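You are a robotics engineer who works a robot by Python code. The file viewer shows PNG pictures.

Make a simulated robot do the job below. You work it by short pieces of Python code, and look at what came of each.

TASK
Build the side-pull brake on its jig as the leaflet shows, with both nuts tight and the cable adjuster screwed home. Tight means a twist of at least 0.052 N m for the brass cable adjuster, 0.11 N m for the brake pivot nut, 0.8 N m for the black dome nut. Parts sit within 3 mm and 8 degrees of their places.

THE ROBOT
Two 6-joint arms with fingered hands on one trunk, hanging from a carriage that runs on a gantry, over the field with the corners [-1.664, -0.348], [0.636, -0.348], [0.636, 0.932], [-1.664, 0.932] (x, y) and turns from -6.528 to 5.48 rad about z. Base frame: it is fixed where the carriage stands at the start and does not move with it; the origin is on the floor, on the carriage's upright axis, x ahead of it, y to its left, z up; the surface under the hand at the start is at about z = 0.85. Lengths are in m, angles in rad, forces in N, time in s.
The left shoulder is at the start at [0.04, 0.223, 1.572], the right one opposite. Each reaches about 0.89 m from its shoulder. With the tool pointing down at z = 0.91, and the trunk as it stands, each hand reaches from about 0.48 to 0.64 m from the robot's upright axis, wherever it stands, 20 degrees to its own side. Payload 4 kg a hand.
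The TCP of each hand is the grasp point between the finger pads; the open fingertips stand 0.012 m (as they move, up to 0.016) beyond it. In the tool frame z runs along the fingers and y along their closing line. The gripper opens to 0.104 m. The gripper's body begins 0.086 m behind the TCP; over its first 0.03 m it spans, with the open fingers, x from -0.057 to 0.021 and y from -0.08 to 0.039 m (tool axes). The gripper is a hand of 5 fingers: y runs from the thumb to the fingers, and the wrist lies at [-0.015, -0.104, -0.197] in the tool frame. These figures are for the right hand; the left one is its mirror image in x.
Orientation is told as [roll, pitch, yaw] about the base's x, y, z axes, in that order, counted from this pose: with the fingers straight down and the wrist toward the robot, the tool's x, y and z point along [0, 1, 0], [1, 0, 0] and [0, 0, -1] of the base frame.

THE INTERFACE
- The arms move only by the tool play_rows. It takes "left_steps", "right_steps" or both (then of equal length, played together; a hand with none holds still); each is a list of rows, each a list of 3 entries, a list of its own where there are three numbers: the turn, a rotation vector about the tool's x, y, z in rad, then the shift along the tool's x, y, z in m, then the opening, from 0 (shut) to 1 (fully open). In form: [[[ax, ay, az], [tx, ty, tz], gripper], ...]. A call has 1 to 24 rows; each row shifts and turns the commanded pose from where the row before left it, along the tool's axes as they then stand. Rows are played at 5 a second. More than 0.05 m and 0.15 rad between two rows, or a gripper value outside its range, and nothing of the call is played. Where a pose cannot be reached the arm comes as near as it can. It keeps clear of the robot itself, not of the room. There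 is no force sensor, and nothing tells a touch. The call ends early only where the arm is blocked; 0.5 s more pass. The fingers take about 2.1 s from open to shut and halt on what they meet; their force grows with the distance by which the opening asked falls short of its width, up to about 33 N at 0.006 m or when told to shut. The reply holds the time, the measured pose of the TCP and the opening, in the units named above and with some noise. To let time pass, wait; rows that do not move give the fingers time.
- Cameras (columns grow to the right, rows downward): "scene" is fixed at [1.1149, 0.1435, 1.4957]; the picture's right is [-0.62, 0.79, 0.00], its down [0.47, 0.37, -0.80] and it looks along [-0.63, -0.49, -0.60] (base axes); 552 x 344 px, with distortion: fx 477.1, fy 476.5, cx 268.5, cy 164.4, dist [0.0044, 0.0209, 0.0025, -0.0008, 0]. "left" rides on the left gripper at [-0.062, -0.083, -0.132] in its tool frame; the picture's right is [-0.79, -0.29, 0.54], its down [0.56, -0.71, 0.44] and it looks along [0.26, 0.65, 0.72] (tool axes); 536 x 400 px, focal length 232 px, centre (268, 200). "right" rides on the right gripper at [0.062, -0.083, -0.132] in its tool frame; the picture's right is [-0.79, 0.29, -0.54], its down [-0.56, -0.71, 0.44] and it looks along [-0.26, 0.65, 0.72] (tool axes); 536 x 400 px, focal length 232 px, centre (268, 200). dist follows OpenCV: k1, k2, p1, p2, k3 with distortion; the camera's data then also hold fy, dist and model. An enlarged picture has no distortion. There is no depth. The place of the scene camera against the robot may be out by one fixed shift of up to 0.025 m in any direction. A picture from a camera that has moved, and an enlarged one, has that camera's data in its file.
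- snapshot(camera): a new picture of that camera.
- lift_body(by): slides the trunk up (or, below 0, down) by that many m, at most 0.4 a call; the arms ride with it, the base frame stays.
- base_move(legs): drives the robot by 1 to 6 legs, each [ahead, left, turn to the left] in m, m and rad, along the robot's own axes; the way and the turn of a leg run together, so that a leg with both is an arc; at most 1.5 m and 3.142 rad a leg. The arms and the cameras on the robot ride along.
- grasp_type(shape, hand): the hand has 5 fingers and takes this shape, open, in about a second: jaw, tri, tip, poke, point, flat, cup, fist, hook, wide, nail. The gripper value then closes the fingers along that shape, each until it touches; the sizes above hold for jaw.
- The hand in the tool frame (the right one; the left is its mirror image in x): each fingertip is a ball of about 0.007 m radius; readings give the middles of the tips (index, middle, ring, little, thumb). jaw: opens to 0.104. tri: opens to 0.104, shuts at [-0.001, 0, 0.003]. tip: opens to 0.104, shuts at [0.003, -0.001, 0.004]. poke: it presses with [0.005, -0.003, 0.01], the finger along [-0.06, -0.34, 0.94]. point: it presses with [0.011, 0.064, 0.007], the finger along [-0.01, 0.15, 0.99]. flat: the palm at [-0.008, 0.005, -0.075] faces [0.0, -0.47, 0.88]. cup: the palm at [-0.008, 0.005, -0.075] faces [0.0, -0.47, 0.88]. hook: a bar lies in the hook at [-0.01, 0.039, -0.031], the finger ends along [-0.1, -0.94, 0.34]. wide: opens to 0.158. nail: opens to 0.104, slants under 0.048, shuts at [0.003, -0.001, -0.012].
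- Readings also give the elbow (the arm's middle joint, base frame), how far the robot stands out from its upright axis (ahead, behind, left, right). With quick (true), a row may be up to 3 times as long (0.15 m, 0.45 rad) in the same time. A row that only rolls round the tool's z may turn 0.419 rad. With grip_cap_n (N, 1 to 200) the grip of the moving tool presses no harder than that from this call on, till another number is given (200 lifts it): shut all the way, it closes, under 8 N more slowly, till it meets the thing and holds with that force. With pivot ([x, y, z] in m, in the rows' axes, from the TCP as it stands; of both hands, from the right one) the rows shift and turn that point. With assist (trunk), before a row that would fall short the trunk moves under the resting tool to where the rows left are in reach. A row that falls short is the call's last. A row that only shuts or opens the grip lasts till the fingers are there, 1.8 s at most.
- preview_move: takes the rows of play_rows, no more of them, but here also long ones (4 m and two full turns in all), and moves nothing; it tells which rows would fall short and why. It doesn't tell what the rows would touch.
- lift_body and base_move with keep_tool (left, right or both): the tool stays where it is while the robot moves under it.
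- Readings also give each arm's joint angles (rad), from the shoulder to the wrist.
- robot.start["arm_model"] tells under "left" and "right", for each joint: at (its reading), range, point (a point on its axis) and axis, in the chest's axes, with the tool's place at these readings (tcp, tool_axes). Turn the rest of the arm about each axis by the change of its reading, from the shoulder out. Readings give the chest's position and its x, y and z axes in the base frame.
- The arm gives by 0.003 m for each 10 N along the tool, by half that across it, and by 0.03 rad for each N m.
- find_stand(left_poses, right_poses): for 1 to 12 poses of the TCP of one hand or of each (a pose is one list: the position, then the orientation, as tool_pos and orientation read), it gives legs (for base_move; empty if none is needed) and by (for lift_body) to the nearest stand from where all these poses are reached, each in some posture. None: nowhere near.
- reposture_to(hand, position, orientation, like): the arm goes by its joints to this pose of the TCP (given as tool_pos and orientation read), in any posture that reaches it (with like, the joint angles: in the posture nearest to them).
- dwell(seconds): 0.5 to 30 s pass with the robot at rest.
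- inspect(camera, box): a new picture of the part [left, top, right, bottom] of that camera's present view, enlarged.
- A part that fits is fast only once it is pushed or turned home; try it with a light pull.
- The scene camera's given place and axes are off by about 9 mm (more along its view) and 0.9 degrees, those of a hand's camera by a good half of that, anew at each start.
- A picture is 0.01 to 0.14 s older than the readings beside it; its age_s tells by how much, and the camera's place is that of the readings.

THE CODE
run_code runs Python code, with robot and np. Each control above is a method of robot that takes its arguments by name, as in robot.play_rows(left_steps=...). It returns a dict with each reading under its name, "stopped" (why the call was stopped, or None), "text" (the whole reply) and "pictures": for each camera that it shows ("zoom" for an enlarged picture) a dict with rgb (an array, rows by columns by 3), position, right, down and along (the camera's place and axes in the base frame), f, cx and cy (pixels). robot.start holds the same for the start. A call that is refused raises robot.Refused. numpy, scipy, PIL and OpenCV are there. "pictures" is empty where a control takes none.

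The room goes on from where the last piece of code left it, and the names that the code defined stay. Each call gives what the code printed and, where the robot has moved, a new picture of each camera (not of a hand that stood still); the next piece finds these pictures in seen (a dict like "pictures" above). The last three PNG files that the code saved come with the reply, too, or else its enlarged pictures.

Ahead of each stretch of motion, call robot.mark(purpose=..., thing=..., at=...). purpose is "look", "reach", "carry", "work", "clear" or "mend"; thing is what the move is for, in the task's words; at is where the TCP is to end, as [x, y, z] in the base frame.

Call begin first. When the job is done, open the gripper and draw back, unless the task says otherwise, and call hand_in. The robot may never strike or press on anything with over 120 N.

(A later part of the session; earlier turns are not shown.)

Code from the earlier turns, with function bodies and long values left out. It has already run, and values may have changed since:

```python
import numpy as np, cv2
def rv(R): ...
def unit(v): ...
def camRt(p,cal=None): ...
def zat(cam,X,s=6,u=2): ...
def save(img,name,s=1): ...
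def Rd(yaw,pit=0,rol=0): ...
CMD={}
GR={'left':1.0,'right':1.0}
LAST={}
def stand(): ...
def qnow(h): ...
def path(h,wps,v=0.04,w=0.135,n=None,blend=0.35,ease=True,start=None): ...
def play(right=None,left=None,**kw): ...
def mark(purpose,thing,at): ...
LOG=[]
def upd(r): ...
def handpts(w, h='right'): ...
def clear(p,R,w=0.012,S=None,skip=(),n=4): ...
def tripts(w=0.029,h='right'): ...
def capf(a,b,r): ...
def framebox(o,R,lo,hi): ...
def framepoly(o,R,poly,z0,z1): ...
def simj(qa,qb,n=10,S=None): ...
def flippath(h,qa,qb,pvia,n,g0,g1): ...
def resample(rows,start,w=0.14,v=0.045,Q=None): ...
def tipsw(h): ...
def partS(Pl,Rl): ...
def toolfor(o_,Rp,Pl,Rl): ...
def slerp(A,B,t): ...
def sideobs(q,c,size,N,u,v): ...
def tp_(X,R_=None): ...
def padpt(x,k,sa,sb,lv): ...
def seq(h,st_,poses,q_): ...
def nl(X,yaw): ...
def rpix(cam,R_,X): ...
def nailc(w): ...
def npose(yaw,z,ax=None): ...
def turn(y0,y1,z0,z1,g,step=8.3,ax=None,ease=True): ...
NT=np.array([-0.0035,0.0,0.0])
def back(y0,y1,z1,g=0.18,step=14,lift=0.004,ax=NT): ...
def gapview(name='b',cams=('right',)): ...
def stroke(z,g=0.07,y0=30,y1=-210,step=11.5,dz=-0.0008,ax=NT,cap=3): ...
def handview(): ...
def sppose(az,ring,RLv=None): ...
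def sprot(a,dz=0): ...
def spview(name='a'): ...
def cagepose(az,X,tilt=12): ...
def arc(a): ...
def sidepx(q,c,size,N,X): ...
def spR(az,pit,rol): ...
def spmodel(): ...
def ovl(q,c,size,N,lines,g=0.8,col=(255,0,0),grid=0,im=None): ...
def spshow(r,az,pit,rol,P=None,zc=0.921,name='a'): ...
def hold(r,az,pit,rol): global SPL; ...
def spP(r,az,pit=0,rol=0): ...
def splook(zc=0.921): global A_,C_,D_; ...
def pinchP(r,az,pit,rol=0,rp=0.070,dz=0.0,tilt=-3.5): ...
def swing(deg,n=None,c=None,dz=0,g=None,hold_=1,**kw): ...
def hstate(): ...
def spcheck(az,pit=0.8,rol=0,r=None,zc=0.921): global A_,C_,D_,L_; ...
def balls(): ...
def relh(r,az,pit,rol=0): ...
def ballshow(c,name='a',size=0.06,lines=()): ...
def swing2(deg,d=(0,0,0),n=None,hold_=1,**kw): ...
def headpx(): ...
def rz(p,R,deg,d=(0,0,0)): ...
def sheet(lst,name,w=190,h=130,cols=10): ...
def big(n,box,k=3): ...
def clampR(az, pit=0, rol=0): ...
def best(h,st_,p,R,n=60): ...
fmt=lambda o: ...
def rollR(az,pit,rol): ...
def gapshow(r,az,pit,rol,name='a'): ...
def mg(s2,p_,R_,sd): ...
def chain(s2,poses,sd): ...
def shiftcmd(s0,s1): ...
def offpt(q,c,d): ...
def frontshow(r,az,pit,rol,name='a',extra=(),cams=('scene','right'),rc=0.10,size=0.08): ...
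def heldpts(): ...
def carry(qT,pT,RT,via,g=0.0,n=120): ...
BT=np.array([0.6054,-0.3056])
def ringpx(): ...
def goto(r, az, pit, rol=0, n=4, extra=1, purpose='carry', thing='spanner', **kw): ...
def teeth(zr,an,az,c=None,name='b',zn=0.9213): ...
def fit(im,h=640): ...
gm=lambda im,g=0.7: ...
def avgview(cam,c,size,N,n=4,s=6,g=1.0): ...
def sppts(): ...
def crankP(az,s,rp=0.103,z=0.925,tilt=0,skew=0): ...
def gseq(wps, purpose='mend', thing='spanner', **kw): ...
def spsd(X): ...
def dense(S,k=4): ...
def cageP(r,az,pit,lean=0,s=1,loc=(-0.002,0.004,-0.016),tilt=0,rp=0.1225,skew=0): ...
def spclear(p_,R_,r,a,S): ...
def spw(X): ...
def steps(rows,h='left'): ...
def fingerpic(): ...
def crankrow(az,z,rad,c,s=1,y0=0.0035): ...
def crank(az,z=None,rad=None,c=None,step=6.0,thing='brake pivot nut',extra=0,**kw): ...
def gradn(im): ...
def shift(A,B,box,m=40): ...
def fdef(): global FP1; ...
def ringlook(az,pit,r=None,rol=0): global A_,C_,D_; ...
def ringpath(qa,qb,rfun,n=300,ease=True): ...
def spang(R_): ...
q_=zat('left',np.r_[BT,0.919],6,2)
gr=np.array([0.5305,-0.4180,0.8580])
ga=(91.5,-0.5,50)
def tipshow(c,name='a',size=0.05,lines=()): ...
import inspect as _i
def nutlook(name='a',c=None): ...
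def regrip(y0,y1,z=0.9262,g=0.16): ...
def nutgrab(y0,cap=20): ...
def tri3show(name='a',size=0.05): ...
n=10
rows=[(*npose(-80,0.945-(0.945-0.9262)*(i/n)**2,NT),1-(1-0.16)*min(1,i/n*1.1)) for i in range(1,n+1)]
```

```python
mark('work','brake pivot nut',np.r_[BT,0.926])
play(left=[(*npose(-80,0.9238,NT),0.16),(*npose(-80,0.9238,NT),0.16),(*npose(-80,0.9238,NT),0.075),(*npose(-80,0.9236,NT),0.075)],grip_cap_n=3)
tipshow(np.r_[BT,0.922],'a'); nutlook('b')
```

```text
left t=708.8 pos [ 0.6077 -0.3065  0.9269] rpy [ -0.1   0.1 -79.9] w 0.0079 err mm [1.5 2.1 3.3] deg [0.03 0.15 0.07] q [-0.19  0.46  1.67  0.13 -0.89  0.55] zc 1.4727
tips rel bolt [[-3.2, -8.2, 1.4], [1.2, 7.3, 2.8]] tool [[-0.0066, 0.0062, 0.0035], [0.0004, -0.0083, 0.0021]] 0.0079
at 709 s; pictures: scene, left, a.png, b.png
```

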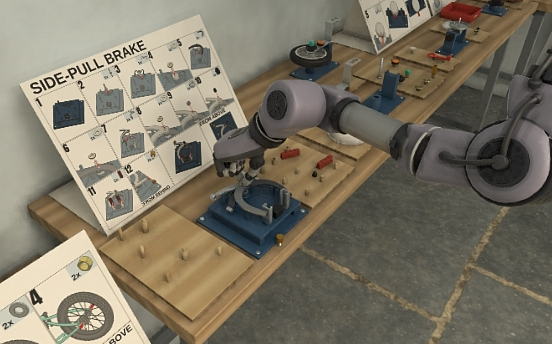

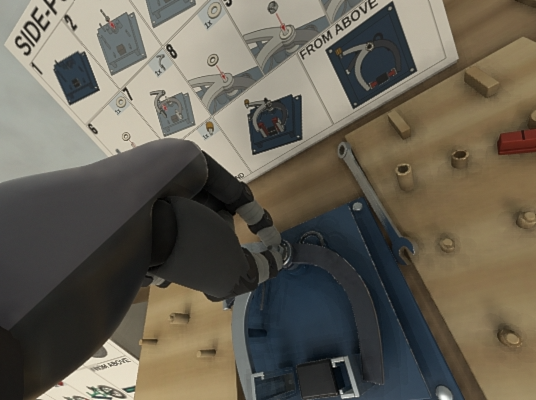

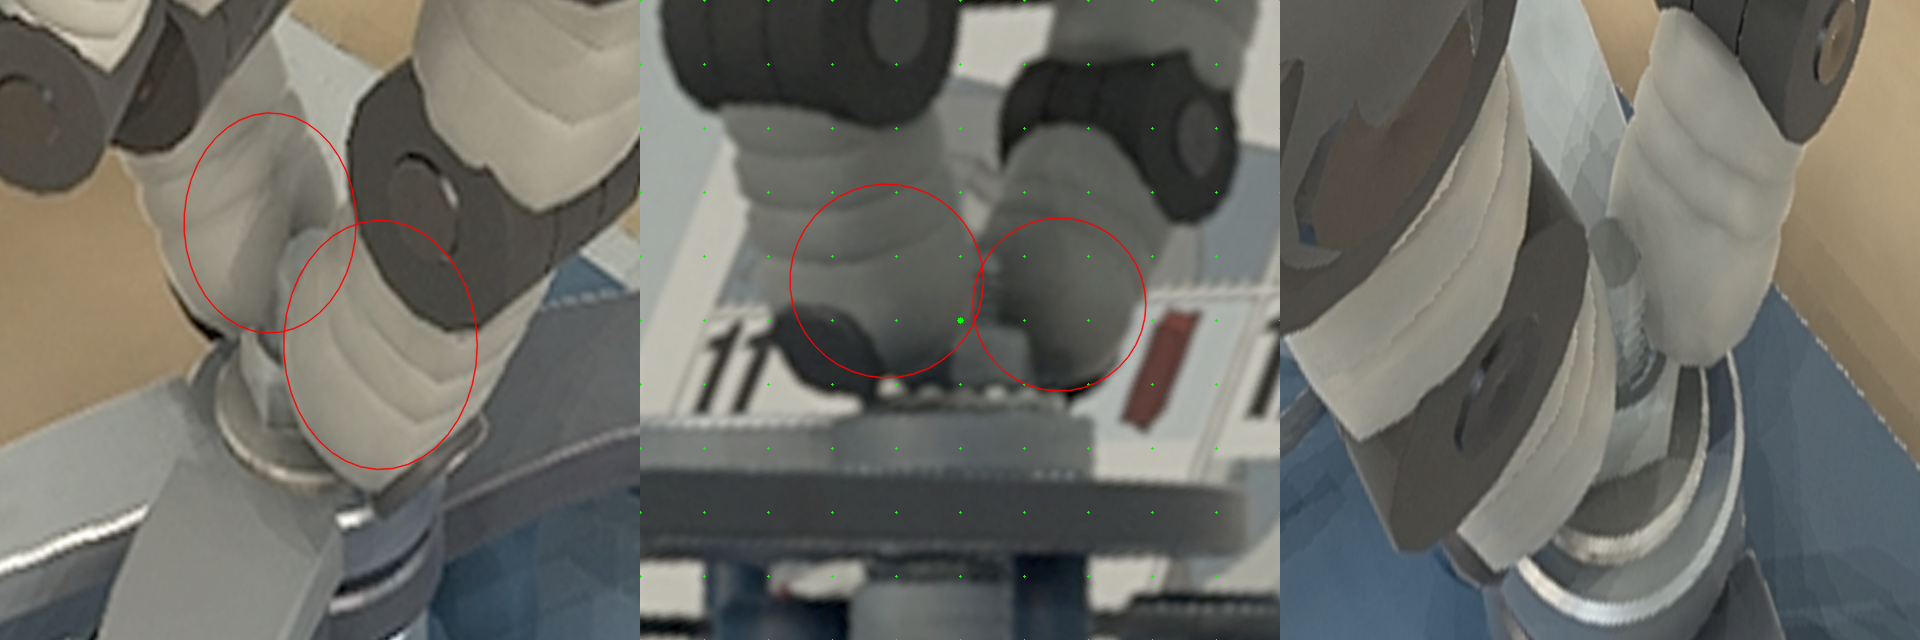

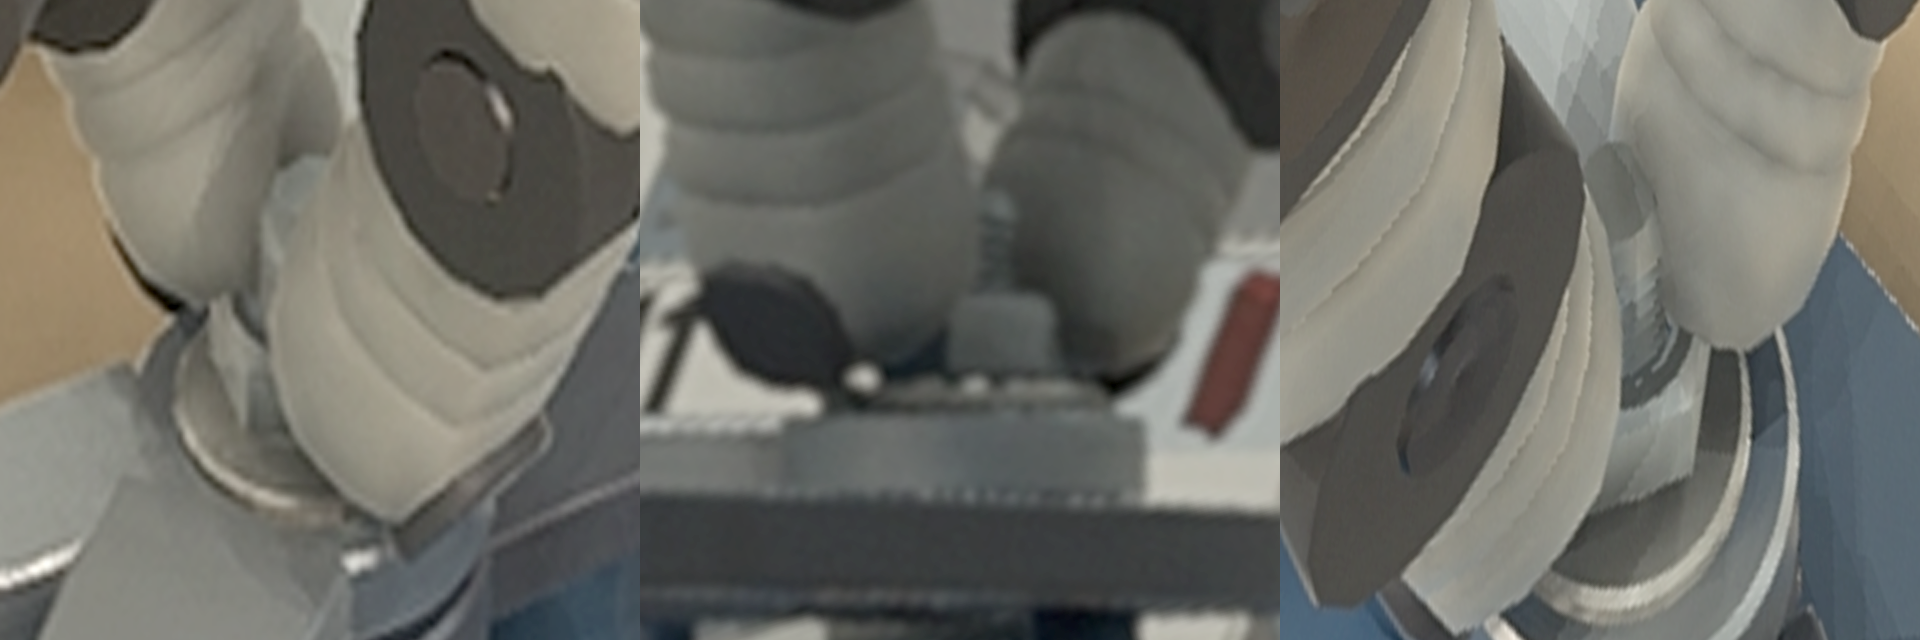

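```python
rows=[(*npose(-80,0.9226,NT),0.04)]+turn(-80,-102,0.9222,0.9218,0.04,step=8,ax=NT)
play(left=rows,grip_cap_n=18)
nutlook('b')
T=tipsw('left')[[0,4]];print(((T-np.r_[BT,0.922])*1000).round(1),LAST['left_width'],[LAST['left_fingertips'][i] for i in (0,4)])
```

```text
left t=710.3 pos [ 0.6089 -0.311   0.9279] rpy [   0.3   -0.3 -101.8] w 0.0034 err mm [ 2.8 -1.1  6.1] deg [-0.32 -0.21  0.21] q [-0.2   0.58  1.66  0.53 -0.8   0.06] zc 1.4728
[[-2.7 -5.4  3.9]
 [ 5.3 -7.3  6.6]] 0.0034 [[-0.0061, 0.0012, 0.0019], [0.0021, 0.0015, -0.0007]]
at 710 s; pictures: scene, left, b.png
```

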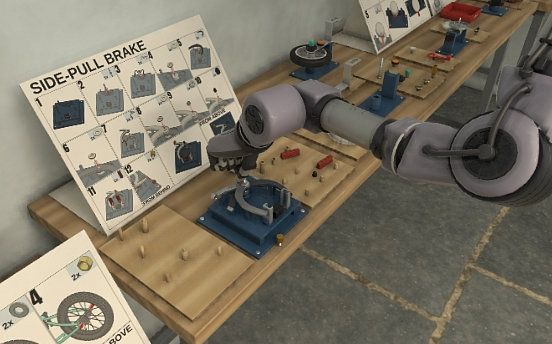

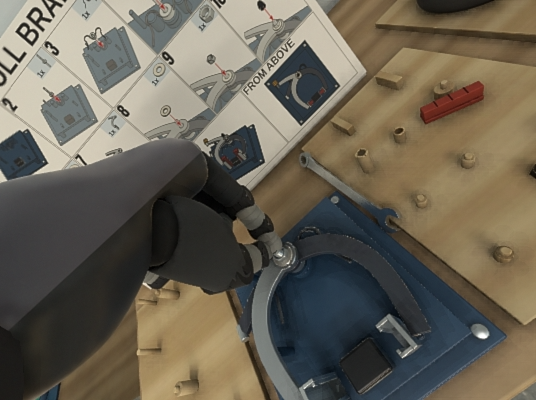

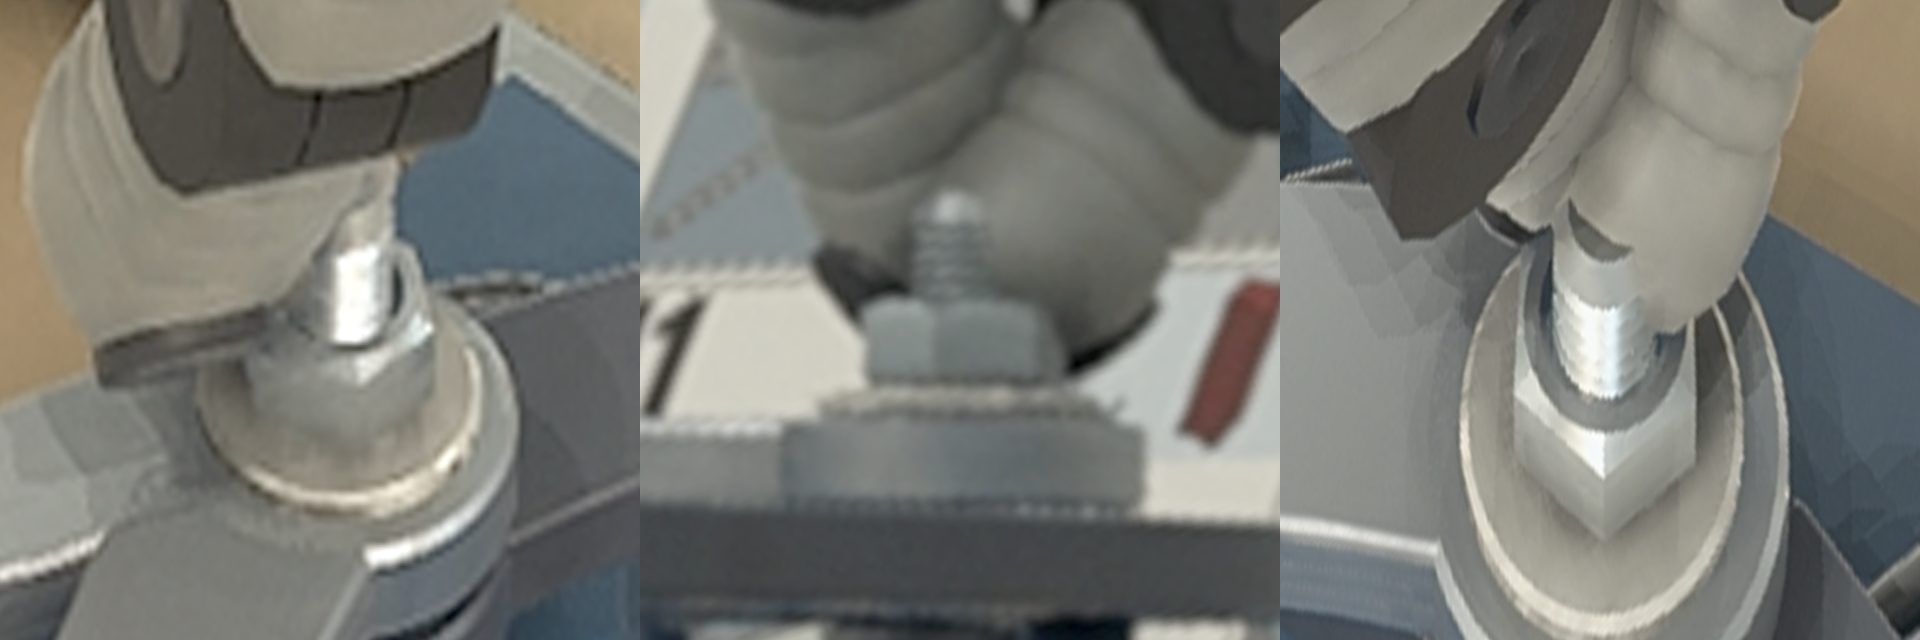

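```python
mark('clear','brake pivot nut',np.r_[BT,0.96])
rows=[(*npose(-102,0.9265,NT),0.18),(*npose(-102,0.932,NT),0.25),(*npose(-102,0.945,NT),0.25),(*npose(-102,0.96,NT),0.25),(*npose(-102,0.965,NT),0.25)]
play(left=rows,grip_cap_n=200)
print([LAST['left_fingertips'][i] for i in (0,1,4)])
import types
fs={k:v for k,v in globals().items() if isinstance(v,types.FunctionType) and v.__module__==npose.__module__}
nos=[]
for k,f in fs.items():
    try: s=_i.getsource(f); nos.append((k,len(s)))
    except Exception: nos.append((k,str(_i.signature(f))))
print(nos)
```

```text
left t=711.7 pos [ 0.6075 -0.3083  0.9686] rpy [   0.2   -0.1 -101.6] w 0.0258 err mm [1.4 1.6 3.6] deg [-0.11 -0.13  0.37] q [-0.24  0.67  1.79  0.54 -0.86  0.18] zc 1.4724
[[-0.0078, 0.0189, 0.0044], [0.0097, -0.0033, -0.0479], [0.0, -0.0212, 0.0032]]
[('zoom', 153), ('zz', 286), ('save', '(img, name, s=1)'), ('ray', '(p, u, v, cal=None)'), ('onz', '(p, u, v, z)'), ('proj', '(p, X, cal=None)'), ('tri', '(rays)'), ('rpy2R', '(o)'), ('R2rpy', '(R)'), ('Rz', '(a)'), ('Rx', '(a)'), ('Ry', '(a)'), ('Rv', '(v)'), ('rv', '(R)'), ('unit', '(v)'), ('rod', '(a, t)'), ('toch', '(st, p, R)'), ('fromch', '(st, p)'), ('camRt', '(p, cal=None)'), ('snap', 128), ('up', '(p, s=2.5)'), ('zat', '(cam, X, s=6, u=2)'), ('bundle', '(extra=None, verbose=True, sig=0.0003)'), ('cammount', 319), ('fakepic', 140), ('lookposes', 983), ('Rd', 65), ('yawrange', 429), ('ranges', 578), ('sols', 183), ('upd', 321), ('meas', 80), ('sync', '(*hs)'), ('stand', '()'), ('qnow', '(h)'), ('rep', "(h='right')"), ('dense', 82), ('path', '(h, wps, v=0.04, w=0.135, n=None, blend=0.35, ease=True, start=None)'), ('torows', '(h, ps, start=None)'), ('chk', '(h, ps, st=None, q=None, verbose=True)'), ('play', '(right=None, left=None, **kw)'), ('go', "(wps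, h='right', v=0.04, w=0.135, n=None, blend=0.35, hold=0, **kw)"), ('grip', "(g, h='right', rows=1, **kw)"), ('mark', '(purpose, thing, at)'), ('jpath', 315), ('prevq', 113), ('br', 66), ('ony', 63), ('rect', 303), ('topview', 598), ('hexfit', 389), ('side', 839), ('camtool', 169), ('tips', 82), ('draw', 504), ('poly', 206), ('ex0', 278), ('ex2', 93), ('trim', 117), ('three', 252), ('rmeas', 81), ('onplane', 71), ('withpose', 161), ('samepose', 130), ('fixpose', 205), ('align', 138), ('at', 40), ('fixby', 684), ('crop', 264), ('close3', 236), ('ring', 192), ('hexlines', 337), ('handpts', 1353), ('dcyl', 163), ('dbox', 137), ('clear', 240), ('pinchpose', 152), ('trypath', 221), ('hexpose', 318), ('other', 188), ('gpose', 94), ('arc', 65), ('two', 89), ('fT', 43), ('views', 213), ('nudge', 142), ('ov', 112), ('caps', 228), ('nailpts', 340), ('pointpts', 287), ('vcyl', 187), ('tripts', 549), ('boxf', 182), ('rigid', 405), ('armpose', 84), ('rotabout', 117), ('strip', 306), ('rakeR', 462), ('rakeP', 79), ('rakeclear', 188), ('best', 529), ('obspose', 111), ('bestm', 237), ('leanpose', 256), ('wfk', 76), ('like7', 61), ('ride', 130), ('jawpts', 481), ('thumbR', 341), ('thumbP', 43), ('tclear', 161), ('conv', 97), ('look2', 222), ('look1', 180), ('tp', 90), ('sideray', 176), ('tq', 82), ('jrows', 601), ('maxstep', 202), ('planeview', 529), ('capf', 192), ('framebox', 213), ('framepoly', 333), ('simj', 220), ('flippath', 484), ('resample', 414), ('tipsw', 81), ('partS', 59), ('toolfor', 57), ('slerp', 43), ('sideobs', 92), ('tp_', 77), ('padpt', 177), ('seq', 197), ('nl', 50), ('rpix', 111), ('nailc', 115), ('npose', 97), ('turn', 329), ('back', 287), ('gapview', 286), ('stroke', 255), ('handview', 114), ('sppose', 114), ('sprot', 95), ('spview', 259), ('cagepose', 114), ('sidepx',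 240), ('spR', 127), ('spmodel', 276), ('ovl', 256), ('spshow', 333), ('hold', 119), ('spP', 92), ('splook', 451), ('pinchP', 223), ('swing', 425), ('hstate', 413), ('spcheck', 728), ('balls', 52), ('relh', 165), ('ballshow', 493), ('swing2', 395), ('headpx', 110), ('rz', 89), ('sheet', 388), ('big', 221), ('clampR', 133), ('fmt', 58), ('rollR', 46), ('gapshow', 543), ('mg', 152), ('chain', 133), ('shiftcmd', 160), ('offpt', 132), ('frontshow', 736), ('heldpts', 196), ('carry', 379), ('ringpx', 110), ('goto', 544), ('teeth', 636), ('fit', 110), ('gm', 55), ('avgview', 256), ('sppts', 197), ('crankP', 245), ('gseq', 698), ('cageP', 270), ('spsd', 352), ('spclear', 88), ('spw', 41), ('steps', 239), ('fingerpic', 102), ('crankrow', 170), ('crank', 747), ('gradn', 166), ('shift', 457), ('fdef', 128), ('ringlook', 256), ('ringpath', 371), ('spang', 170), ('tipshow', 677), ('nutlook', 258), ('regrip', 260), ('nutgrab', 140), ('tri3show', 674)]
at 712 s; pictures: scene, left
```

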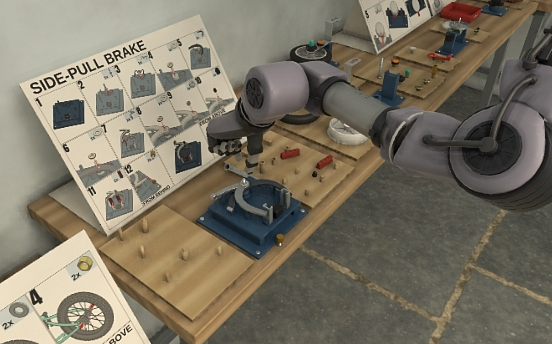

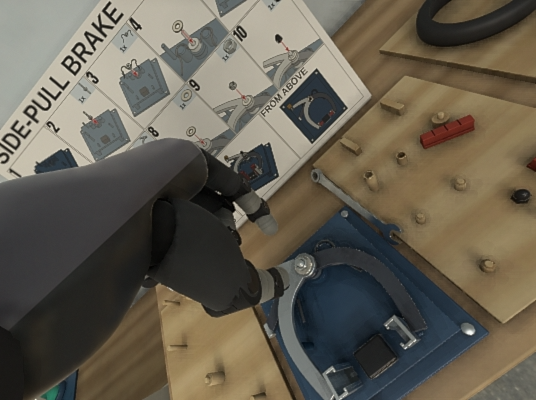

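```python
for e in LOG:
    if 'left_fingertips' in e and (438<e['time_s']<606):
        f=e['left_fingertips']; print(round(e['time_s'],1), e['left_shape'], np.round(e['left_tool_pos'],4).tolist(), np.degrees(e['left_orientation']).round(0).tolist(), e['left_width'], np.round([e['left_joint angles'][i] for i in (0,1,3,4,5,6)],2).tolist(), e['robot x, y, heading'] if round(e['time_s'])%10==0 else '')
```

```text
438.1 tip [0.6037, -0.3105, 0.9306] [0.0, 0.0, 150.0] 0.0038 [0.41, 0.37, 1.14, 0.93, -1.85, -1.96] 
443.1 tip [0.6014, -0.3042, 0.9312] [-0.0, -0.0, 30.0] 0.0166 [0.36, -0.02, 1.11, -0.51, -1.89, 2.25] 
444.3 tip [0.6013, -0.303, 0.9263] [-0.0, -0.0, 30.0] 0.0127 [0.36, -0.02, 1.1, -0.51, -1.88, 2.26] 
445.4 tip [0.6057, -0.3016, 0.929] [0.0, -0.0, -0.0] 0.0109 [0.19, -0.04, 1.31, -0.68, -1.64, 1.78] 
447.1 tip [0.6086, -0.3034, 0.93] [0.0, -0.0, -45.0] 0.0098 [-0.04, 0.02, 1.59, -0.55, -1.22, 1.09] 
449.2 tip [0.6073, -0.306, 0.9272] [0.0, 0.0, -120.0] 0.0098 [-0.12, 0.4, 1.74, 0.57, -0.98, -0.31] 
450.3 tip [0.6068, -0.3058, 0.9457] [0.0, 0.0, -120.0] 0.0218 [-0.13, 0.42, 1.8, 0.57, -1.02, -0.27] [0.3402, 0.1973, -1.772]
451.2 tri [0.6068, -0.3062, 0.9457] [0.0, 0.0, -120.0] 0.0928 [-0.13, 0.42, 1.8, 0.57, -1.02, -0.27] 
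454.5 tri [0.438, -0.4063, 0.8883] [0.0, 0.0, -90.0] 0.0236 [0.28, -0.14, 1.12, -0.37, -0.79, 0.37] 
455.4 tri [0.437, -0.408, 0.8739] [0.0, -3.0, -90.0] 0.0215 [0.26, -0.14, 1.06, -0.43, -0.67, 0.44] 
457.1 tri [0.4369, -0.4076, 0.8738] [-0.0, -3.0, -90.0] 0.0063 [0.26, -0.14, 1.06, -0.43, -0.67, 0.44] 
458.2 tri [0.4409, -0.4045, 0.8998] [-0.0, -3.0, -90.0] 0.0062 [0.24, -0.15, 1.18, -0.38, -0.77, 0.37] 
460.4 tri [0.5536, -0.3511, 0.943] [0.0, -3.0, -52.0] 0.0062 [0.09, -0.09, 1.47, -0.66, -1.14, 1.0] [0.3402, 0.1973, -1.772]
461.5 tri [0.5527, -0.3512, 0.9297] [-2.0, -3.0, -53.0] 0.0062 [0.07, -0.08, 1.45, -0.64, -1.07, 1.02] 
462.4 tri [0.5527, -0.3516, 0.9265] [-2.0, -3.0, -54.0] 0.0062 [0.07, -0.07, 1.44, -0.64, -1.05, 1.01] 
463.2 tri [0.5524, -0.3528, 0.9242] [-2.0, -3.0, -54.0] 0.0044 [0.07, -0.07, 1.43, -0.64, -1.04, 1.02] 
464.6 tri [0.5422, -0.3364, 0.9232] [-2.0, -3.0, -69.0] 0.0001 [-0.01, -0.05, 1.55, -0.46, -0.96, 0.71] 
466.5 tri [0.5463, -0.3529, 0.8992] [0.0, -12.0, -50.0] 0.0275 [0.06, -0.11, 1.24, -0.98, -0.92, 1.34] 
469.1 tri [0.5467, -0.3529, 0.8956] [0.0, -12.0, -50.0] 0.0117 [0.07, -0.11, 1.23, -0.99, -0.91, 1.35] 
472.4 tri [0.5448, -0.3537, 0.8895] [0.0, -12.0, -50.0] 0.0077 [0.07, -0.11, 1.2, -1.0, -0.9, 1.37] 
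474.3 tri [0.5441, -0.3538, 0.9068] [0.0, -12.0, -50.0] 0.007 [0.07, -0.12, 1.26, -0.97, -0.93, 1.31] 
476.4 tri [0.5432, -0.3546, 0.9199] [-10.0, -24.0, -47.0] 0.0049 [-0.03, -0.1, 1.25, -1.33, -0.75, 1.76] 
479.3 tri [0.5425, -0.3522, 0.921] [0.0, 8.0, -53.0] 0.0066 [0.17, -0.05, 1.4, -0.45, -1.24, 0.92] 
480.8 tri [0.5335, -0.3372, 0.9209] [-0.0, 8.0, -65.0] 0.0096 [0.11, -0.05, 1.49, -0.36, -1.19, 0.7] 
482.6 tri [0.5445, -0.3418, 0.905] [15.0, -3.0, -60.0] 0.026 [0.14, -0.14, 1.23, -0.88, -1.11, 0.94] 
484.7 tri [0.5451, -0.3429, 0.9065] [15.0, -3.0, -60.0] 0.0037 [0.15, -0.13, 1.23, -0.87, -1.11, 0.94] 
486.5 tri [0.5437, -0.3431, 0.9237] [0.0, -3.0, -60.0] 0.0037 [0.04, -0.09, 1.47, -0.63, -1.02, 0.91] 
487.5 tri [0.5386, -0.3296, 0.9231] [0.0, -4.0, -72.0] 0.0037 [-0.03, -0.07, 1.57, -0.48, -0.94, 0.66] 
488.7 tri [0.5344, -0.312, 0.9239] [0.0, -3.0, -87.0] 0.0033 [-0.1, -0.02, 1.69, -0.23, -0.9, 0.32] 
490.1 tri [0.5367, -0.2925, 0.9249] [0.0, -3.0, -102.0] 0.0033 [-0.16, 0.06, 1.78, 0.05, -0.92, 0.02] [0.3402, 0.1973, -1.772]
491.3 tri [0.5425, -0.2747, 0.9232] [0.0, -3.0, -117.0] 0.0043 [-0.2, 0.18, 1.84, 0.35, -0.95, -0.27] 
492.1 tri [0.5463, -0.2684, 0.9232] [0.0, -3.0, -123.0] 0.0043 [-0.22, 0.23, 1.86, 0.46, -0.97, -0.38] 
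493.2 tri [0.5547, -0.259, 0.9231] [0.0, -3.0, -134.0] 0.0043 [-0.22, 0.34, 1.85, 0.68, -1.01, -0.57] 
494.6 tri [0.5517, -0.2631, 0.9313] [0.0, -3.0, -130.0] 0.0 [-0.22, 0.31, 1.88, 0.61, -1.0, -0.49] 
496.5 tri [0.5378, -0.2495, 0.9078] [9.0, -2.0, -130.0] 0.0207 [-0.26, 0.13, 1.86, 0.34, -0.94, -0.58] 
498.3 tri [0.5385, -0.2496, 0.9087] [9.0, -2.0, -130.0] 0.0 [-0.26, 0.13, 1.87, 0.34, -0.94, -0.58] 
500.0 tri [0.5378, -0.248, 0.9211] [0.0, -4.0, -130.0] 0.0 [-0.25, 0.25, 1.89, 0.56, -0.99, -0.51] [0.3402, 0.1973, -1.772]
501.3 tri [0.4418, -0.2482, 0.9219] [0.0, -4.0, -130.0] 0.0 [-0.25, 0.25, 1.89, 0.56, -0.99, -0.51] 
503.3 tri [0.4416, -0.2483, 0.922] [0.0, -4.0, -130.0] 0.0 [-0.25, 0.25, 1.89, 0.56, -0.99, -0.51] 
507.7 tri [0.4722, -0.3812, 0.8866] [-0.0, 12.0, 0.0] 0.0973 [0.46, -0.01, 0.88, -0.44, -1.44, 1.86] 
513.8 tri [0.4715, -0.3357, 0.8831] [-0.0, 12.0, -0.0] 0.0977 [0.3, -0.02, 1.11, -0.45, -1.51, 1.83] 
523.8 tri [0.4719, -0.2916, 0.8823] [-0.0, 12.0, -0.0] 0.0977 [0.16, -0.05, 1.29, -0.48, -1.55, 1.82] 
533.9 tri [0.5296, -0.1701, 0.8659] [-2.0, -12.0, -1.0] 0.0236 [-0.17, -0.13, 1.38, -0.98, -1.45, 2.0] 
534.7 tri [0.5306, -0.171, 0.858] [-2.0, -12.0, -1.0] 0.0236 [-0.16, -0.12, 1.34, -0.97, -1.44, 2.02] 
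537.5 tri [0.531, -0.1725, 0.858] [-2.0, -12.0, -1.0] 0.0092 [-0.15, -0.12, 1.33, -0.97, -1.44, 2.02] 
539.2 tri [0.5295, -0.1731, 0.8789] [-2.0, -12.0, -1.0] 0.0055 [-0.17, -0.13, 1.42, -0.98, -1.48, 1.96] 
542.5 tri [0.5469, -0.3005, 1.0146] [48.0, 12.0, -85.0] 0.0033 [0.07, -0.06, 1.6, -0.86, -1.35, -0.03] 
545.4 tri [0.5835, -0.3962, 0.9513] [6.0, 80.0, 176.0] 0.004 [0.53, 0.01, 0.64, -0.79, -1.28, -1.27] 
546.6 tri [0.5826, -0.4026, 0.9424] [-13.0, 80.0, 157.0] 0.004 [0.62, 0.01, 0.46, -0.79, -1.25, -1.25] 
547.5 tri [0.5831, -0.4033, 0.9359] [-12.0, 80.0, 158.0] 0.004 [0.66, 0.02, 0.37, -0.8, -1.21, -1.21] 
549.0 tri [0.5817, -0.4035, 0.9282] [-13.0, 80.0, 156.0] 0.0033 [0.67, 0.01, 0.32, -0.82, -1.18, -1.18] 
550.6 tri [0.5797, -0.4013, 0.9292] [-13.0, 80.0, 154.0] 0.0027 [0.62, 0.01, 0.41, -0.82, -1.19, -1.23] 
552.3 tri [0.5756, -0.4001, 0.9292] [-4.0, 73.0, 160.0] 0.0027 [0.52, 0.02, 0.68, -0.65, -1.24, -1.43] 
553.8 tri [0.5554, -0.3899, 0.9286] [-3.0, 73.0, 147.0] 0.0029 [0.33, -0.01, 0.98, -0.67, -1.19, -1.67] 
556.1 tri [0.5615, -0.3931, 0.9293] [-3.0, 68.0, 151.0] 0.0029 [0.38, 0.02, 0.98, -0.54, -1.26, -1.7] 
558.7 tri [0.5118, -0.3366, 0.9283] [-2.0, 68.0, 109.0] 0.0006 [-0.06, -0.01, 1.56, -0.34, -1.07, -2.48] 
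562.5 tri [0.5345, -0.3715, 0.9936] [39.0, 15.0, -109.0] 0.0359 [0.14, 0.04, 1.55, -0.46, -1.18, -0.38] 
566.2 tri [0.5746, -0.416, 0.9103] [2.0, -0.0, -14.0] 0.0359 [0.5, 0.12, 0.78, -0.56, -1.29, 1.62] 
567.4 tri [0.5715, -0.4195, 0.8755] [2.0, -0.0, -14.0] 0.0359 [0.58, 0.11, 0.51, -0.62, -1.13, 1.73] 
569.3 tri [0.5715, -0.4196, 0.8755] [2.0, -0.0, -14.0] 0.0112 [0.58, 0.11, 0.51, -0.62, -1.13, 1.73] 
571.1 tri [0.5648, -0.4247, 0.9137] [0.0, 0.0, -16.0] 0.0112 [0.49, 0.11, 0.81, -0.57, -1.26, 1.61] 
588.5 tri [0.4897, -0.3339, 0.9234] [0.0, -0.0, -75.0] 0.011 [-0.02, 0.08, 1.6, -0.25, -1.0, 0.57] 
590.4 tri [0.4888, -0.2832, 0.9253] [0.0, -0.0, -100.0] 0.0109 [-0.19, 0.21, 1.81, 0.15, -0.96, 0.09] [0.2395, 0.1976, -1.771]
592.4 tri [0.5059, -0.2435, 0.9263] [0.0, -0.0, -120.0] 0.0107 [-0.32, 0.4, 1.91, 0.52, -0.93, -0.24] 
593.5 tri [0.5226, -0.2201, 0.9282] [0.0, -1.0, -135.0] 0.0107 [-0.38, 0.58, 1.92, 0.84, -0.9, -0.51] 
595.8 tri [0.4918, -0.2919, 0.8799] [2.0, 0.0, -96.0] 0.0371 [-0.15, 0.15, 1.61, 0.03, -0.83, 0.14] 
597.3 tri [0.4918, -0.2919, 0.88] [2.0, 0.0, -96.0] 0.0091 [-0.15, 0.15, 1.61, 0.03, -0.83, 0.14] 
599.0 tri [0.4903, -0.2894, 0.9153] [-0.0, -0.0, -96.0] 0.0035 [-0.17, 0.18, 1.74, 0.09, -0.93, 0.16] 
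600.7 tri [0.4892, -0.2906, 0.9143] [-0.0, -0.0, -96.0] 0.0116 [-0.17, 0.18, 1.75, 0.09, -0.93, 0.16] 
603.5 tri [0.4922, -0.2846, 0.8759] [2.0, -0.0, -98.0] 0.0334 [-0.16, 0.16, 1.62, 0.06, -0.81, 0.1] 
605.2 tri [0.4933, -0.2902, 0.8757] [2.0, -0.0, -98.0] 0.0109 [-0.15, 0.16, 1.61, 0.07, -0.81, 0.1]
at 712 s; pictures: none, as the robot has not moved
```

```python
z1=robot.inspect(camera='left',box=[150,20,350,170])['pictures']; z1=list(z1.values())[0]
z2=robot.inspect(camera='left',box=[260,230,500,400])['pictures']; z2=list(z2.values())[0]
save(np.hstack([fit(gm(z1['rgb'],0.8),720),fit(gm(z2['rgb'],0.6),720)]),'a')
gapshow(gr,*ga,name='b')
```

```text
at 712 s; pictures: a.png, b.png
```

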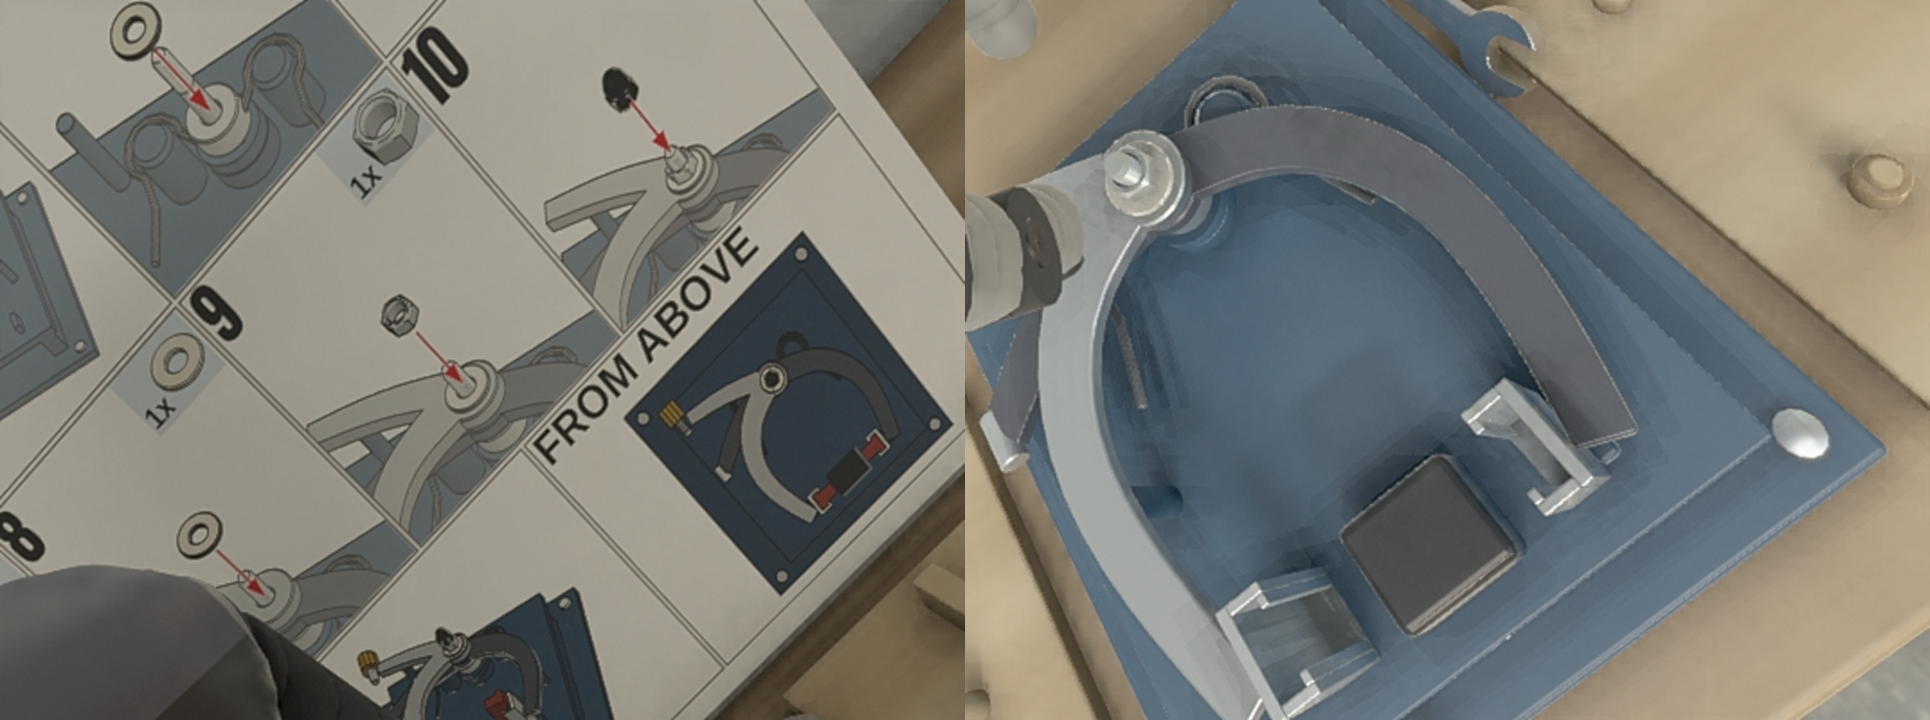

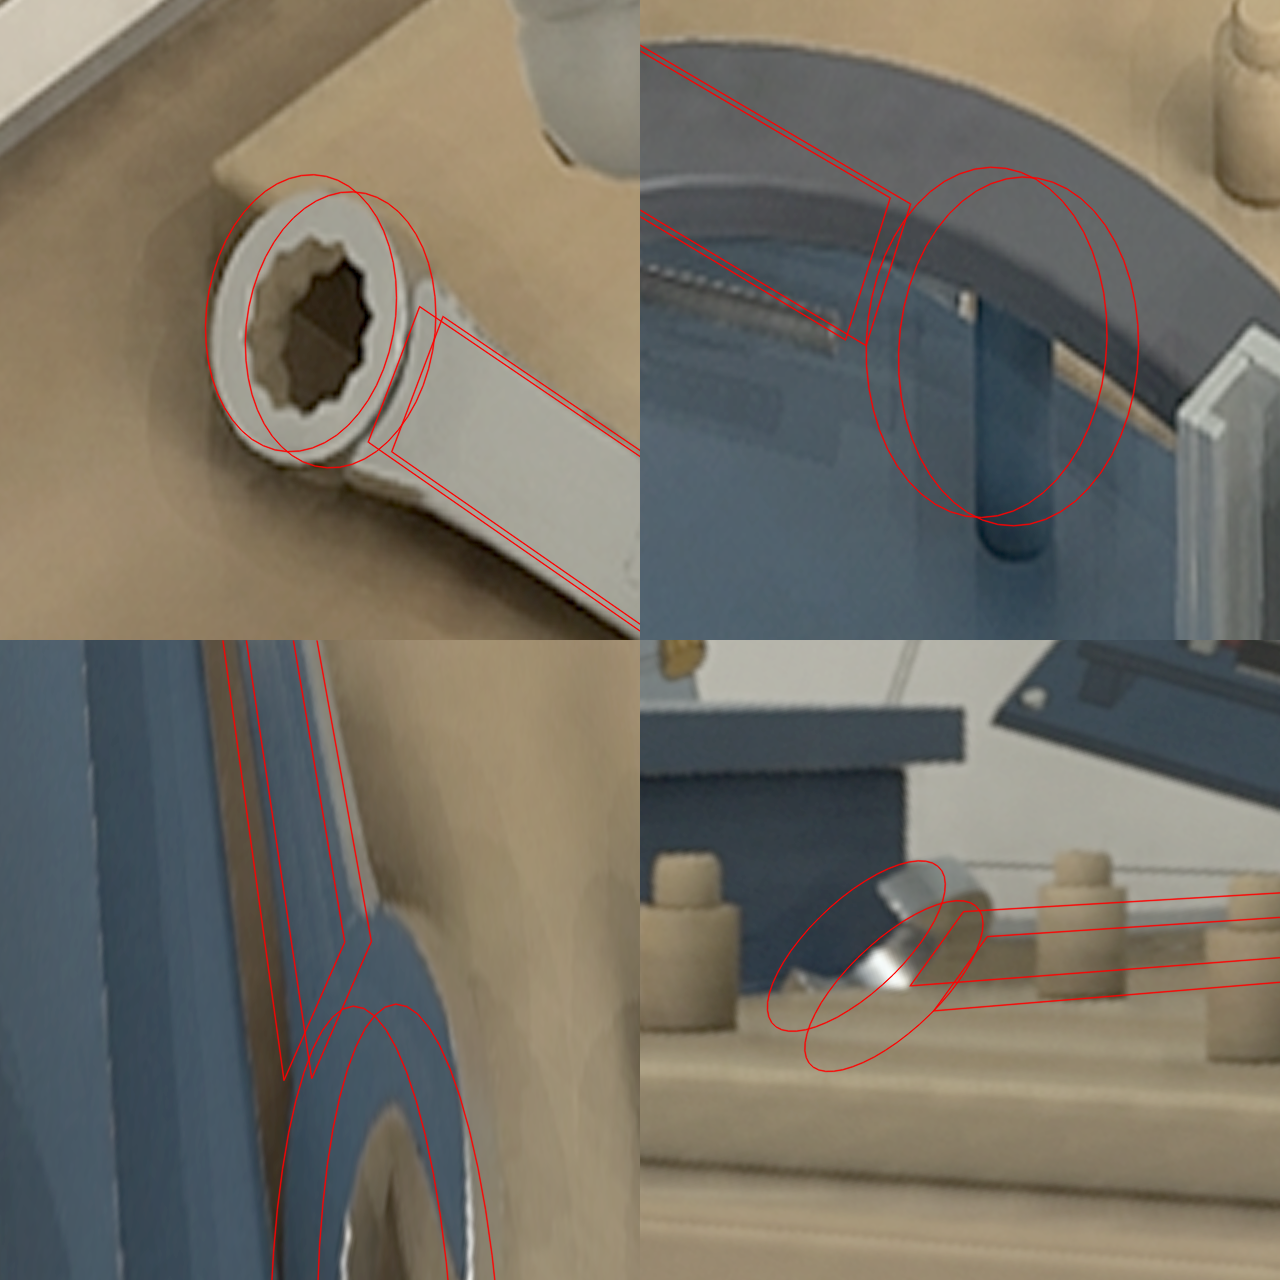

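```python
st=stand()
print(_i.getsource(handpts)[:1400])
def tipw(w): return handpts(w,'left')
res=[]
S=tipw(0.004)
for yw in (-150,-130,-110,-90,-70,-50,-30,0,20):
  for pit in (-20,-10,0,10):
    for rol in (-20,-10,0,10,20):
        R_=Rd(yw,pit,rol)
        balls_=np.array([[-0.006,0.009,0.004],[0,-0.0095,0.003]])@R_.T
        k=int(np.argmax(balls_[:,1])); 
        if balls_[1-k,2]<balls_[k,2]-0.0005: continue
        cl=[];ps=[]
        for y_ in np.linspace(-0.440,-0.285,9):
            p_=np.array([0.529,y_,0.8665])-balls_[k]; ps.append((p_,R_))
            cl.append(clear(p_,R_,S=S,skip=('spanner','boards','table','base'),n=1)[0])
        m,_=chain(st,ps,qnow('left'))
        res.append((min(cl)[0],round(min(m),2),yw,pit,rol,k,min(cl)[1]))
res.sort(reverse=True)
for r_ in [x for x in res if x[1]>0.05][:14]: print(r_)
R_=Rd(0,12); S=tripts(0.097,'left')
for y_ in (-0.448,-0.42,-0.38,-0.33,-0.29): print(y_,clear(np.array([0.4717,y_,0.8825]),R_,S=S,skip=('spanner',)),round(mg(st,np.array([0.4717,y_,0.8825]),R_,[0.4,0,0.9,-0.4,-1.4,1.8])[0],2))
```

```text
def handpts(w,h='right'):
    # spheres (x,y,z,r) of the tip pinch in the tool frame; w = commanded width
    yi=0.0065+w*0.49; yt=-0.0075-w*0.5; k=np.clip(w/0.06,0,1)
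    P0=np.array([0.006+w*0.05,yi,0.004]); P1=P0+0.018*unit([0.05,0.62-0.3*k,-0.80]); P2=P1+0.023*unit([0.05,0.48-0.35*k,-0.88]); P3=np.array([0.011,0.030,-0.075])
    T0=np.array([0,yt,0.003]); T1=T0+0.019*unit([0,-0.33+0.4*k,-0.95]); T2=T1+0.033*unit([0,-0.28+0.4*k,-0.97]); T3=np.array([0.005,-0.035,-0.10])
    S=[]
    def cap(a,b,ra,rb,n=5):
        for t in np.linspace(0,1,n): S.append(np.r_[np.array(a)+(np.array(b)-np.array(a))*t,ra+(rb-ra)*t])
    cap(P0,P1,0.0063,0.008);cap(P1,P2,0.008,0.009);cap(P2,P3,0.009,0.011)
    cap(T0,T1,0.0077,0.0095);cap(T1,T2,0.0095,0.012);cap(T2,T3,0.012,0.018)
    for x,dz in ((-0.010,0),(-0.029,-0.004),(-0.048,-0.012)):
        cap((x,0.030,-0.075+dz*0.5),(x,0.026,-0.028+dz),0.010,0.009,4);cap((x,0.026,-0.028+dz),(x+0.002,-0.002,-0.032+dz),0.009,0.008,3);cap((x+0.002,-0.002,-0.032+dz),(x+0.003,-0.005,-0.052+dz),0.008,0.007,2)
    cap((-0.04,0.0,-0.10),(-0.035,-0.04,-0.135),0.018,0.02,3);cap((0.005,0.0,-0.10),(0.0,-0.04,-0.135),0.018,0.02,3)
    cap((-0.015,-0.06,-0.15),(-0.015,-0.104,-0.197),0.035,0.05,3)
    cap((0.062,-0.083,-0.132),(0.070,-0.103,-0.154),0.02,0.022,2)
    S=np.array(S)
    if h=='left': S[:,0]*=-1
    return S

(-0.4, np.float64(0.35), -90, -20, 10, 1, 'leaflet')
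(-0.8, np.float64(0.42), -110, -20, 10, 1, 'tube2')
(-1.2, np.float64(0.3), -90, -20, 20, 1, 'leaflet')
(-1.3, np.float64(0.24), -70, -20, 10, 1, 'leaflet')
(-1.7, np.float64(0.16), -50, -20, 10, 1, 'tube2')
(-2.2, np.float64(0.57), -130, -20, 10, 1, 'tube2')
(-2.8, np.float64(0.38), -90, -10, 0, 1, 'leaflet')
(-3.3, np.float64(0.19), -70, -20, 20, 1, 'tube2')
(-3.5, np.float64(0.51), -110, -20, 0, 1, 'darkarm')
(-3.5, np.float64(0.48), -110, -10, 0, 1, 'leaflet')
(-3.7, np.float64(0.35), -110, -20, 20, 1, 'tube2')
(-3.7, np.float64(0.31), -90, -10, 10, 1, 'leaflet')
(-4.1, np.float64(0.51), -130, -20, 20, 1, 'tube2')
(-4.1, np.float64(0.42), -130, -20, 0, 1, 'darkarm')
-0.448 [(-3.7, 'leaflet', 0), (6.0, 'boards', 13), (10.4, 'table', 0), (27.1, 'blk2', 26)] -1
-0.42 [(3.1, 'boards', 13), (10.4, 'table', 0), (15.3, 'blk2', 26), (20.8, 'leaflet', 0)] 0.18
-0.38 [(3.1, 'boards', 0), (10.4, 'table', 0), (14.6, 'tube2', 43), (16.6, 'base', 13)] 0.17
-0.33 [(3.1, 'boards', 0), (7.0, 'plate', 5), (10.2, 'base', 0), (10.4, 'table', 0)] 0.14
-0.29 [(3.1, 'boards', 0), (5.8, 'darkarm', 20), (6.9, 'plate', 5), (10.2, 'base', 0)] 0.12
at 712 s; pictures: none, as the robot has not moved
```

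```python
IDX=np.array([-0.0107,0.0555,0.0045]); RS=Rd(0,12)
def slp(y,z=0.8650,x=0.5275,R_=RS): return np.array([x,y,z])-R_@IDX
wps=[(np.array([0.545,-0.345,0.965]),Rd(-55,5),0.6),(slp(-0.437,0.895),RS,1.0),(slp(-0.4405,0.872),RS,1.0)]
rows=path('left',wps,v=0.03,w=0.135)
print(len(rows),steps(rows))
m,q_=chain(st,[(r[0],r[1]) for r in rows],qnow('left')); print(np.round(m,2))
for r in rows[::2]+rows[-1:]: print(r[0].round(3),round(r[2],2),clear(r[0],r[1],S=tipw(r[2]*0.1),n=2))
for y_ in (-0.44,-0.4,-0.36,-0.32,-0.282): print(y_,clear(slp(y_,0.8665),RS,S=tipw(0.1),skip=('spanner',)),round(mg(st,slp(y_),RS,q_)[0],2))
```

```text
Traceback (most recent call last):
  File "code447", line 4, in <module>
    rows=path('left',wps,v=0.03,w=0.135)
TypeError: dense() takes from 1 to 2 positional arguments but 5 were given
at 712 s; pictures: none, as the robot has not moved
```

```python
from scipy.interpolate import PchipInterpolator, CubicSpline
from scipy.spatial.transform import Rotation as _Rot, RotationSpline
def spath(wps,v=0.03,w=0.135,h='left',start=None,e0=0.45,e1=0.25,dg=0.1):
    # smooth path through waypoints (p,R,g); rows eased at both ends
    s0=(CMD[h][0],CMD[h][1],GR[h]) if start is None else start; W=[s0]+list(wps)
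    d=[max(np.linalg.norm(W[i+1][0]-W[i][0])/v,np.linalg.norm(rv(W[i][1].T@W[i+1][1]))/w,abs(W[i+1][2]-W[i][2])/dg,0.3) for i in range(len(W)-1)]
    t=np.r_[0,np.cumsum(d)]; P=PchipInterpolator(t,np.array([x[0] for x in W])); G=PchipInterpolator(t,[x[2] for x in W])
    RSp=RotationSpline(t,_Rot.from_matrix(np.array([x[1] for x in W])))
    u=np.linspace(0,t[-1],600); Pu=P(u); Ru=RSp(u); Gu=G(u)
    ds=np.maximum(np.maximum(np.linalg.norm(np.diff(Pu,axis=0),axis=1)/v,(Ru[:-1].inv()*Ru[1:]).magnitude()/w),np.abs(np.diff(Gu))/dg); s=np.r_[0,np.cumsum(ds+1e-9)]
    n=1
    while True:
        k=np.arange(n); sp=np.minimum(1,np.minimum(e0+0.4*k,e1+0.3*k[::-1]))
        if sp.sum()>=s[-1]: break
        n+=1
    uu=np.interp(np.cumsum(sp)/sp.sum()*s[-1],s,u)
    return [(P(x),RSp(x).as_matrix(),float(np.clip(G(x),0,1))) for x in uu]
def vet(rows,pts,skip=(),q0=None,every=1):
    m,q_=chain(st,[(r[0],r[1]) for r in rows],qnow('left') if q0 is None else q0)
    cl=[clear(r[0],r[1],S=pts(r[2]),skip=skip,n=1)[0] for r in rows]
    print(len(rows),'rows, step',np.round(steps(rows),3),'min margin',round(min(m),2),'q end',q_.round(2)); print('  clear',[(c[0],c[1]) for c in cl[::every]]); return q_
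rows=spath(wps)
q_=vet(rows,lambda g:tipw(g*0.1))
for y_ in (-0.44,-0.4,-0.36,-0.32,-0.282): print(y_,clear(slp(y_,0.8665),RS,S=tipw(0.1),skip=('spanner',)),round(mg(st,slp(y_),RS,q_)[0],2))
```

```text
17 rows, step [0.024 0.129] min margin 0.16 q end [ 0.7   0.01  0.46 -0.44 -1.28  1.92]
  clear [(29.1, 'bolt'), (30.5, 'bolt'), (35.4, 'bolt'), (43.7, 'bolt'), (50.2, 'darkarm'), (56.8, 'darkarm'), (66.0, 'darkarm'), (72.7, 'tube2'), (69.6, 'tube2'), (68.3, 'tube2'), (70.2, 'tube2'), (70.2, 'spanner'), (60.0, 'leaflet'), (46.4, 'leaflet'), (29.0, 'leaflet'), (18.2, 'boards'), (12.4, 'boards')]
-0.44 [(7.9, 'boards', 0), (10.7, 'table', 0), (12.9, 'leaflet', 0), (16.4, 'blk2', 15)] 0.09
-0.4 [(3.5, 'boards', 0), (10.7, 'table', 0), (13.8, 'tube2', 42), (15.4, 'blk2', 15)] 0.17
-0.36 [(3.5, 'boards', 0), (7.7, 'tube2', 33), (9.1, 'discpeg', 15), (9.5, 'base', 0)] 0.16
-0.32 [(3.1, 'plate', 6), (3.5, 'boards', 0), (8.2, 'base', 0), (8.3, 'rails', 6)] 0.14
-0.282 [(3.1, 'plate', 6), (3.5, 'boards', 0), (6.2, 'darkarm', 9), (8.2, 'base', 0)] 0.12
at 712 s; pictures: none, as the robot has not moved
```

```python
mark('mend','spanner',rows[-1][0]); play(left=rows)
def idxshow(c,k=(0,),name='a',size=0.06,L0=()):
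    T=tipsw('left')[list(k)]; ims=[]
    for cam in ('scene','right','left'):
        q_=zat(cam,c,6 if cam!='left' else 3,2); o=camRt(q_)[1]; L=list(L0)
        for x in T:
            d=unit(x-o); a=unit(np.cross(d,[0,0,1.])); b=np.cross(d,a); t=np.linspace(0,2*np.pi,40)[:,None]
            L.append(x+0.0068*(np.cos(t)*a+np.sin(t)*b))
        ims.append(ovl(q_,c,size,640,L,g=0.7,grid=0.005 if cam=='right' else 0))
    save(np.hstack(ims),name); print('tips',T.round(4).tolist())
idxshow(np.array([0.529,-0.428,0.865]))
```

```text
left t=715.5 pos [ 0.4768 -0.4275  0.8903] rpy [-0.1 12.2  0.1] w 0.0959 err mm [2.6 2.3 2.4] deg [-0.08  0.17  0.13] q [ 0.68  0.02  0.5  -0.43 -1.29  1.91] zc 1.4724
tips [[0.5312, -0.4387, 0.8743]]
at 719 s; pictures: scene, left, a.png
```

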